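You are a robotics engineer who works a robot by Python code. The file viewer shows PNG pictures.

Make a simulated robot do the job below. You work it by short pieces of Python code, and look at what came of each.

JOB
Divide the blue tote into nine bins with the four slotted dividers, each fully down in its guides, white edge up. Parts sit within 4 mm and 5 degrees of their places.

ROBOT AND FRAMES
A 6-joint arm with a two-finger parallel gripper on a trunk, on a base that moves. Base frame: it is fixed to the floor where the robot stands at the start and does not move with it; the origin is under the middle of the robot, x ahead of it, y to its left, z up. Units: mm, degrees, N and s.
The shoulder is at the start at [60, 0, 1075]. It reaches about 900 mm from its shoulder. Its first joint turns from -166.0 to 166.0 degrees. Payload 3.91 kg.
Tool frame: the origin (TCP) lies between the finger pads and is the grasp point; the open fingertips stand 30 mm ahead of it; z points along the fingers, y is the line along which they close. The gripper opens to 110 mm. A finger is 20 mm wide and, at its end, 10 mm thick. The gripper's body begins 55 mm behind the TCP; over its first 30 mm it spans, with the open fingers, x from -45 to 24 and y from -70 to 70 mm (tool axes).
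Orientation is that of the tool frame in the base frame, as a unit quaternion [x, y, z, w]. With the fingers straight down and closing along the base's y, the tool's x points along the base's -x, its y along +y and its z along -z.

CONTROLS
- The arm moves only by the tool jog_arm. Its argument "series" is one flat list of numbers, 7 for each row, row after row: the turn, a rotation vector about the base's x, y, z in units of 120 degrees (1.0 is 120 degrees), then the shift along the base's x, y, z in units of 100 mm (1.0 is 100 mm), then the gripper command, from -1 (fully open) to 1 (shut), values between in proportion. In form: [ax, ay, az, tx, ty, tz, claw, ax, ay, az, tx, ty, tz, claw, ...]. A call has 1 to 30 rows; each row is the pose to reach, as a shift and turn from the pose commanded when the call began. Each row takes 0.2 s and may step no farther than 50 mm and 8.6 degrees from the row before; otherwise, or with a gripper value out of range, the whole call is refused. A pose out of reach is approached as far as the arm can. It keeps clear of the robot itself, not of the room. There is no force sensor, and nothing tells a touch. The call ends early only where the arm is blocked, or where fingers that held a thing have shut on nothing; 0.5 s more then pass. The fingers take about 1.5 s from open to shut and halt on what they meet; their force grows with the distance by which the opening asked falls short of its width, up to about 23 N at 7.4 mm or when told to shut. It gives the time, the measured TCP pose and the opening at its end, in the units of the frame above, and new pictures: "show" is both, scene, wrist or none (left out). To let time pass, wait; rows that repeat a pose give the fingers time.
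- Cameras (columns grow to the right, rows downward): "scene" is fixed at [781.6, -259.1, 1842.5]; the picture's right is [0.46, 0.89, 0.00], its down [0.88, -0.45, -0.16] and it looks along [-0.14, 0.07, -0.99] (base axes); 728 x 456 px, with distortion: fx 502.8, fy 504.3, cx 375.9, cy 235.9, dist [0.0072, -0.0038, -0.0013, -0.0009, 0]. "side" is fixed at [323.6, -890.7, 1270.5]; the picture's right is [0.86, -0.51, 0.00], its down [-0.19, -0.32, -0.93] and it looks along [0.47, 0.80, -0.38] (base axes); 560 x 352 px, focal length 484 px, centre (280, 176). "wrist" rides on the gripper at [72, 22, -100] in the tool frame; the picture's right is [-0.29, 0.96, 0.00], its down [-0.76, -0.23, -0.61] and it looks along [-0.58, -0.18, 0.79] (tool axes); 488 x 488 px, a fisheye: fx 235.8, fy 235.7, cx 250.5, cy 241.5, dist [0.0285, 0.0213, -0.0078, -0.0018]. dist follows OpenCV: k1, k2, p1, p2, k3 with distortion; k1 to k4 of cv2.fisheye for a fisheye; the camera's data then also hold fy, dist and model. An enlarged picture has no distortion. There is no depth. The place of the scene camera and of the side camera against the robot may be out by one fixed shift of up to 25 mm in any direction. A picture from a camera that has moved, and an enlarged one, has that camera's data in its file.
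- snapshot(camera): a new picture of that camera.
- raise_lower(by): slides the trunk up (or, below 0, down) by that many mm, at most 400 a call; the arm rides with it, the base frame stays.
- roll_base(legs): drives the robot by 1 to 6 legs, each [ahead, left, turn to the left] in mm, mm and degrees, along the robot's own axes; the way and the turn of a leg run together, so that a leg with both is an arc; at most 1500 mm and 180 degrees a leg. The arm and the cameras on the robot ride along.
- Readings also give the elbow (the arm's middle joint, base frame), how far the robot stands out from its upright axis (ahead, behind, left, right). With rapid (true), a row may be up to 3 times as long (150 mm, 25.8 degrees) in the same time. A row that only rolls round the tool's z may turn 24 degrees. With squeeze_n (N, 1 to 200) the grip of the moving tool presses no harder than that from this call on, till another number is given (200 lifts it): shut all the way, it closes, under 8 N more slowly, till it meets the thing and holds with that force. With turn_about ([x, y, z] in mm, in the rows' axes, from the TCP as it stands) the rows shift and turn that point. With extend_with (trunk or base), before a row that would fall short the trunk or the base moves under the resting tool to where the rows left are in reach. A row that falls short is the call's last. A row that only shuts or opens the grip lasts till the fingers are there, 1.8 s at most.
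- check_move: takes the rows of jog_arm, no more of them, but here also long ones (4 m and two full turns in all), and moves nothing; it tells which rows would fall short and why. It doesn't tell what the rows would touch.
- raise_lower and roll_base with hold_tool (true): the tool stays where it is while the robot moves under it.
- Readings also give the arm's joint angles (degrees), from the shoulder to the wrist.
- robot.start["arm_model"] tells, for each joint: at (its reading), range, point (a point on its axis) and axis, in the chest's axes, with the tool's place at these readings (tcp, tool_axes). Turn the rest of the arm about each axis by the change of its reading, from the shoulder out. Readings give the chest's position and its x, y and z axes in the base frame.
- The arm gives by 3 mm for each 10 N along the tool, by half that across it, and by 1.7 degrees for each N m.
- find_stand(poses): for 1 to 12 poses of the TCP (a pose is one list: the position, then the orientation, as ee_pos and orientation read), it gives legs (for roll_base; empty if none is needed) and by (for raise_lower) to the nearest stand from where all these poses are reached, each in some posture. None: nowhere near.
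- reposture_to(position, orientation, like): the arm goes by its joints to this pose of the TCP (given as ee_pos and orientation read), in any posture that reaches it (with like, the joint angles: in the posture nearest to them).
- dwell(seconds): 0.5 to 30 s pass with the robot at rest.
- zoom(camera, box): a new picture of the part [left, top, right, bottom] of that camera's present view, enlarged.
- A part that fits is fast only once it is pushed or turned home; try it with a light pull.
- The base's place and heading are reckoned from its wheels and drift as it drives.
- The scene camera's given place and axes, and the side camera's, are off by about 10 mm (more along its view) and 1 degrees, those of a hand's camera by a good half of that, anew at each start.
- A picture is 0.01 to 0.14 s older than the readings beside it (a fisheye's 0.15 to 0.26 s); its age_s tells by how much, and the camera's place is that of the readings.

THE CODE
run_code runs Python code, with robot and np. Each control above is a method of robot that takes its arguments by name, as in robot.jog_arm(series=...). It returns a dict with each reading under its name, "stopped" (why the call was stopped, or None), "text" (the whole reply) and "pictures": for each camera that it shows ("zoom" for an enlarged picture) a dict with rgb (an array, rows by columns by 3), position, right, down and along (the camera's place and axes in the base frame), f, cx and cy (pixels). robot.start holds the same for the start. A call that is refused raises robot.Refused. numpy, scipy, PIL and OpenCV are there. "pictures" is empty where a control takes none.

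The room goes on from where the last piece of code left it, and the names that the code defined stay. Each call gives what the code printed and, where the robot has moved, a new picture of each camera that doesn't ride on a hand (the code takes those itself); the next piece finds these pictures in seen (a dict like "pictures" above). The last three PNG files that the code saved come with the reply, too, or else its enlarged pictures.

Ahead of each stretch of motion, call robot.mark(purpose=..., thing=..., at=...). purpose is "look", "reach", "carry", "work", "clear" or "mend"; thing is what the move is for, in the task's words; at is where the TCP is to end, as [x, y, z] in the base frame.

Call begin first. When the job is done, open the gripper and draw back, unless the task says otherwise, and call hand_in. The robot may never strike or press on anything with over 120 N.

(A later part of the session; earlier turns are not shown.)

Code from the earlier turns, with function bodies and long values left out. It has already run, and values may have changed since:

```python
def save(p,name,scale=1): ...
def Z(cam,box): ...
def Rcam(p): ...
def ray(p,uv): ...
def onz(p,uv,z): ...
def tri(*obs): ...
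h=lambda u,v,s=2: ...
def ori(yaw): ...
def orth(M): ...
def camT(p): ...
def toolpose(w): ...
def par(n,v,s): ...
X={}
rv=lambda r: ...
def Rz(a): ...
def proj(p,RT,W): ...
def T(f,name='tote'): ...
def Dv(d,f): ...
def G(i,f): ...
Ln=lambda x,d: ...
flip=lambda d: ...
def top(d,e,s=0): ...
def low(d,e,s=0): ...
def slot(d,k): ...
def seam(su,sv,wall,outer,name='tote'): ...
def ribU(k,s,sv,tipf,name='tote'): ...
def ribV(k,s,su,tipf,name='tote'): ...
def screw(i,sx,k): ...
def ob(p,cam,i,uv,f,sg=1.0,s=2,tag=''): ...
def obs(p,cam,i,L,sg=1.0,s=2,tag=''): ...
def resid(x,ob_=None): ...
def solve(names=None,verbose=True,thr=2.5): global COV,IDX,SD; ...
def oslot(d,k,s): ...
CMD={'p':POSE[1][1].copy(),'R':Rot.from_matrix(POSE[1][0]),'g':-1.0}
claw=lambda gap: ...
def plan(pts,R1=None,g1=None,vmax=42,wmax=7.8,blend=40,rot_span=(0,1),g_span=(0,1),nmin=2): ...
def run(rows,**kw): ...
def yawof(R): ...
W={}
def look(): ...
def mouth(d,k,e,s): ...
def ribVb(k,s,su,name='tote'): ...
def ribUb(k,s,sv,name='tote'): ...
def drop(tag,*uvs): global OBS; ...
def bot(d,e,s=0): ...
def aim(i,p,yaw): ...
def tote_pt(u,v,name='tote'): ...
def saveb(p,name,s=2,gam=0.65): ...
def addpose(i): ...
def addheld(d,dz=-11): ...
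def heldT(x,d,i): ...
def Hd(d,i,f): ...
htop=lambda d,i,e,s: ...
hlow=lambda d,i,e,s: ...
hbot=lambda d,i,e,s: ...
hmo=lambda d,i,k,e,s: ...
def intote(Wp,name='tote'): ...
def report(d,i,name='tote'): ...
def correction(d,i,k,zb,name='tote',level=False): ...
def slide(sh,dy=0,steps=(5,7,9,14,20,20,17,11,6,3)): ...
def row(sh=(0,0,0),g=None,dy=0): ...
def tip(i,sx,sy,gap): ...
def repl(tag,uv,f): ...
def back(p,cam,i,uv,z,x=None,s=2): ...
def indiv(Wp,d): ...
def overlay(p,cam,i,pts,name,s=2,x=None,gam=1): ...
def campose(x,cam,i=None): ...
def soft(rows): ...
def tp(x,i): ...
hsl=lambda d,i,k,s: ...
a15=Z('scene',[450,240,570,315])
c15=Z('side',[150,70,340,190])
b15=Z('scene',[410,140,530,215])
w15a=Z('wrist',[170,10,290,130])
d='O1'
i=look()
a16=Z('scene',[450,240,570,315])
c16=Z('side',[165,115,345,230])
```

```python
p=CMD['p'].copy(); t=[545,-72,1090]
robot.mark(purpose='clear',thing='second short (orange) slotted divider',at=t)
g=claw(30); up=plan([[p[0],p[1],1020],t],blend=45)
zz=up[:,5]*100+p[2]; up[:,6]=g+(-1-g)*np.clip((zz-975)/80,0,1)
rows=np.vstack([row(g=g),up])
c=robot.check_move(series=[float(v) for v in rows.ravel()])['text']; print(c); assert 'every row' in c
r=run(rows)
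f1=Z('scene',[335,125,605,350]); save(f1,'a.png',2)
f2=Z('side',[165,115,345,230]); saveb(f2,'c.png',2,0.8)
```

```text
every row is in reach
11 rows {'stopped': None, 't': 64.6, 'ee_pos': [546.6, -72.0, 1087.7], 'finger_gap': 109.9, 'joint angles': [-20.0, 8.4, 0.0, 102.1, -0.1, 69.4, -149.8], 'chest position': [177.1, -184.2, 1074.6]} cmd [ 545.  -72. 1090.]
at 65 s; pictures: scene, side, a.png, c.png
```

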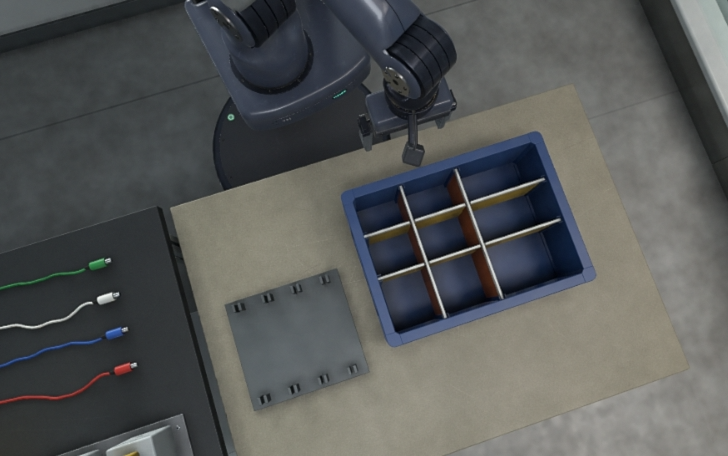

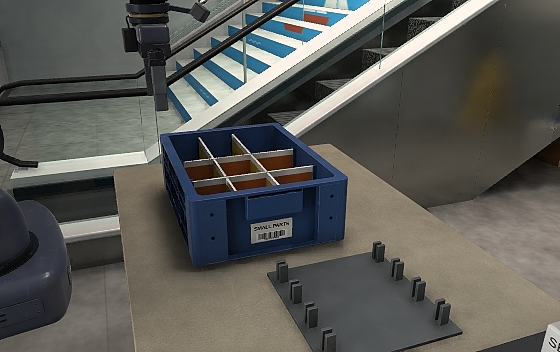

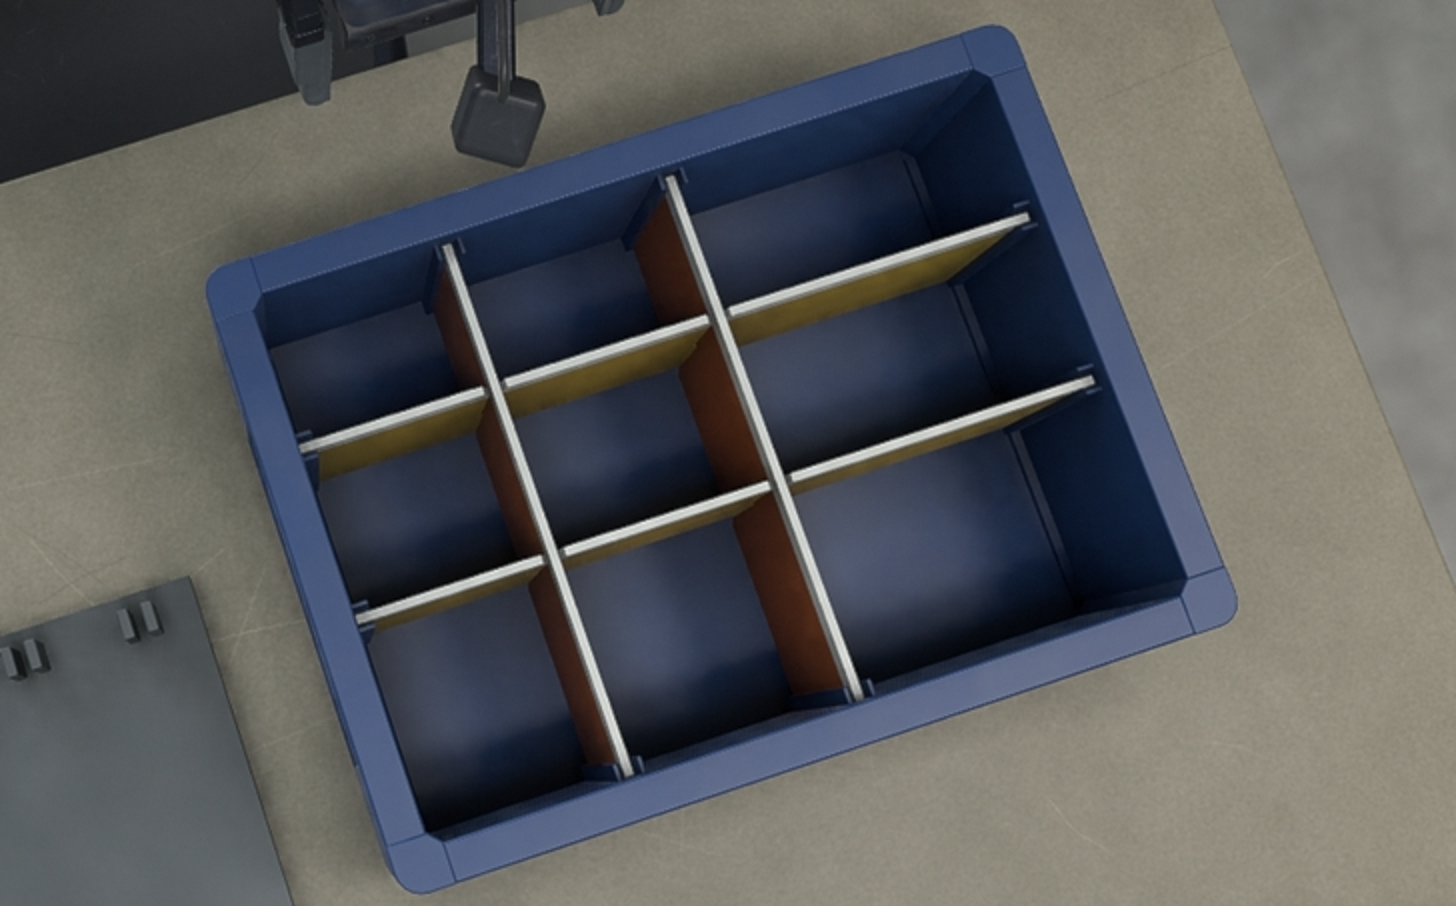

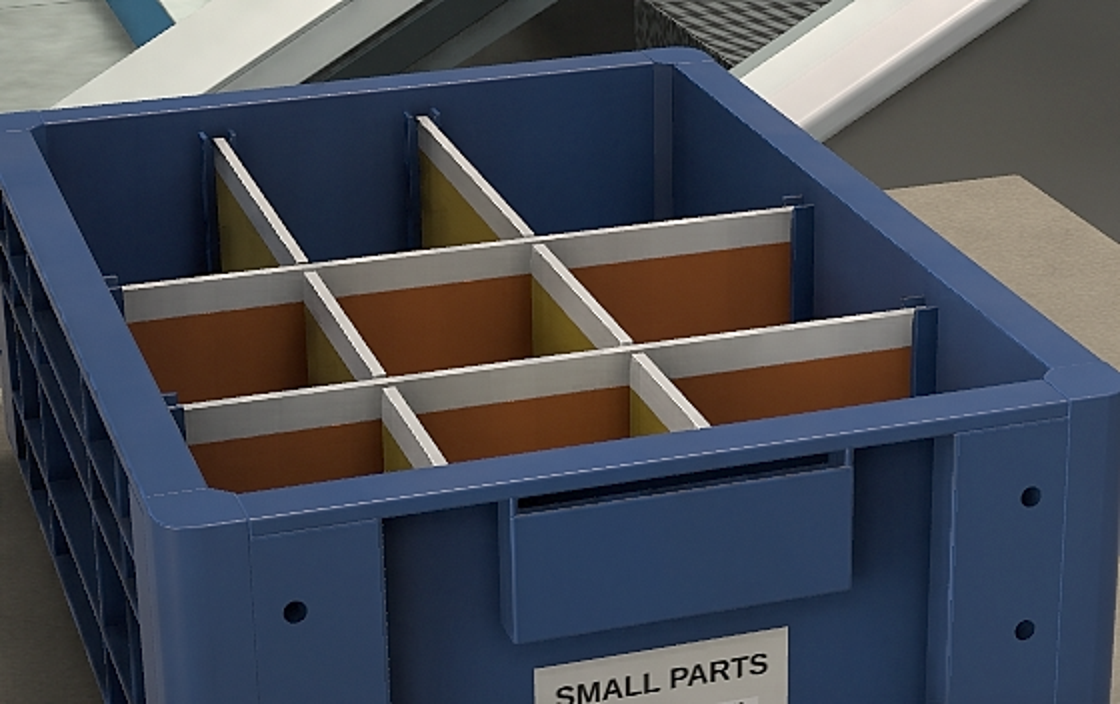

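```python
def tri2(*o):
    A=np.zeros((3,3));b=np.zeros(3)
    for p,cam,uv in o:
        R,c=campose(X,cam); d=R@(camT(p)[0].T@ray(p,np.array(uv)/2)[1]); M=np.eye(3)-np.outer(d,d); A+=M;b+=M@c
    return intote(np.linalg.solve(A,b))
for n,a,b in [('Y near-guide end',(1028,216),(217,139)),('Y far-guide end',(1093,381),(422,117)),('O-a near',(447,245),(184,407)),('O-a far',(629,775),(918,309)),('O-b near',(670,177),(122,287)),('O-b far',(859,698),(797,207)),('x1',(495,385),(386,381)),('x2',(554,555),(633,347)),('x3',(719,315),(306,266)),('x4',(781,481),(534,239))]:
    print(n,tri2((f1,'scene',a),(f2,'side',b)))
print('guides',X['gu'],X['gv'],'seated top',X['fz']+X['H'])
```

```text
Y near-guide end [-57.95 179.07 -13.55]
Y far-guide end [ 24.97 179.24 -13.36]
O-a near [-124.58  -86.47  -11.29]
O-a far [126.81 -84.87 -13.32]
O-b near [-124.15   23.61  -11.2 ]
O-b far [126.86  25.27 -13.26]
x1 [-58.   -85.54 -13.01]
x2 [ 24.43 -85.26 -12.88]
x3 [-57.8   24.35 -12.83]
x4 [ 24.52  25.01 -13.07]
guides [-58.16  24.06] [-84.92  25.17] seated top [-12.59]
at 65 s; pictures: none, as the robot has not moved
```

Request:
hand_in()

```text
Handed in.
```

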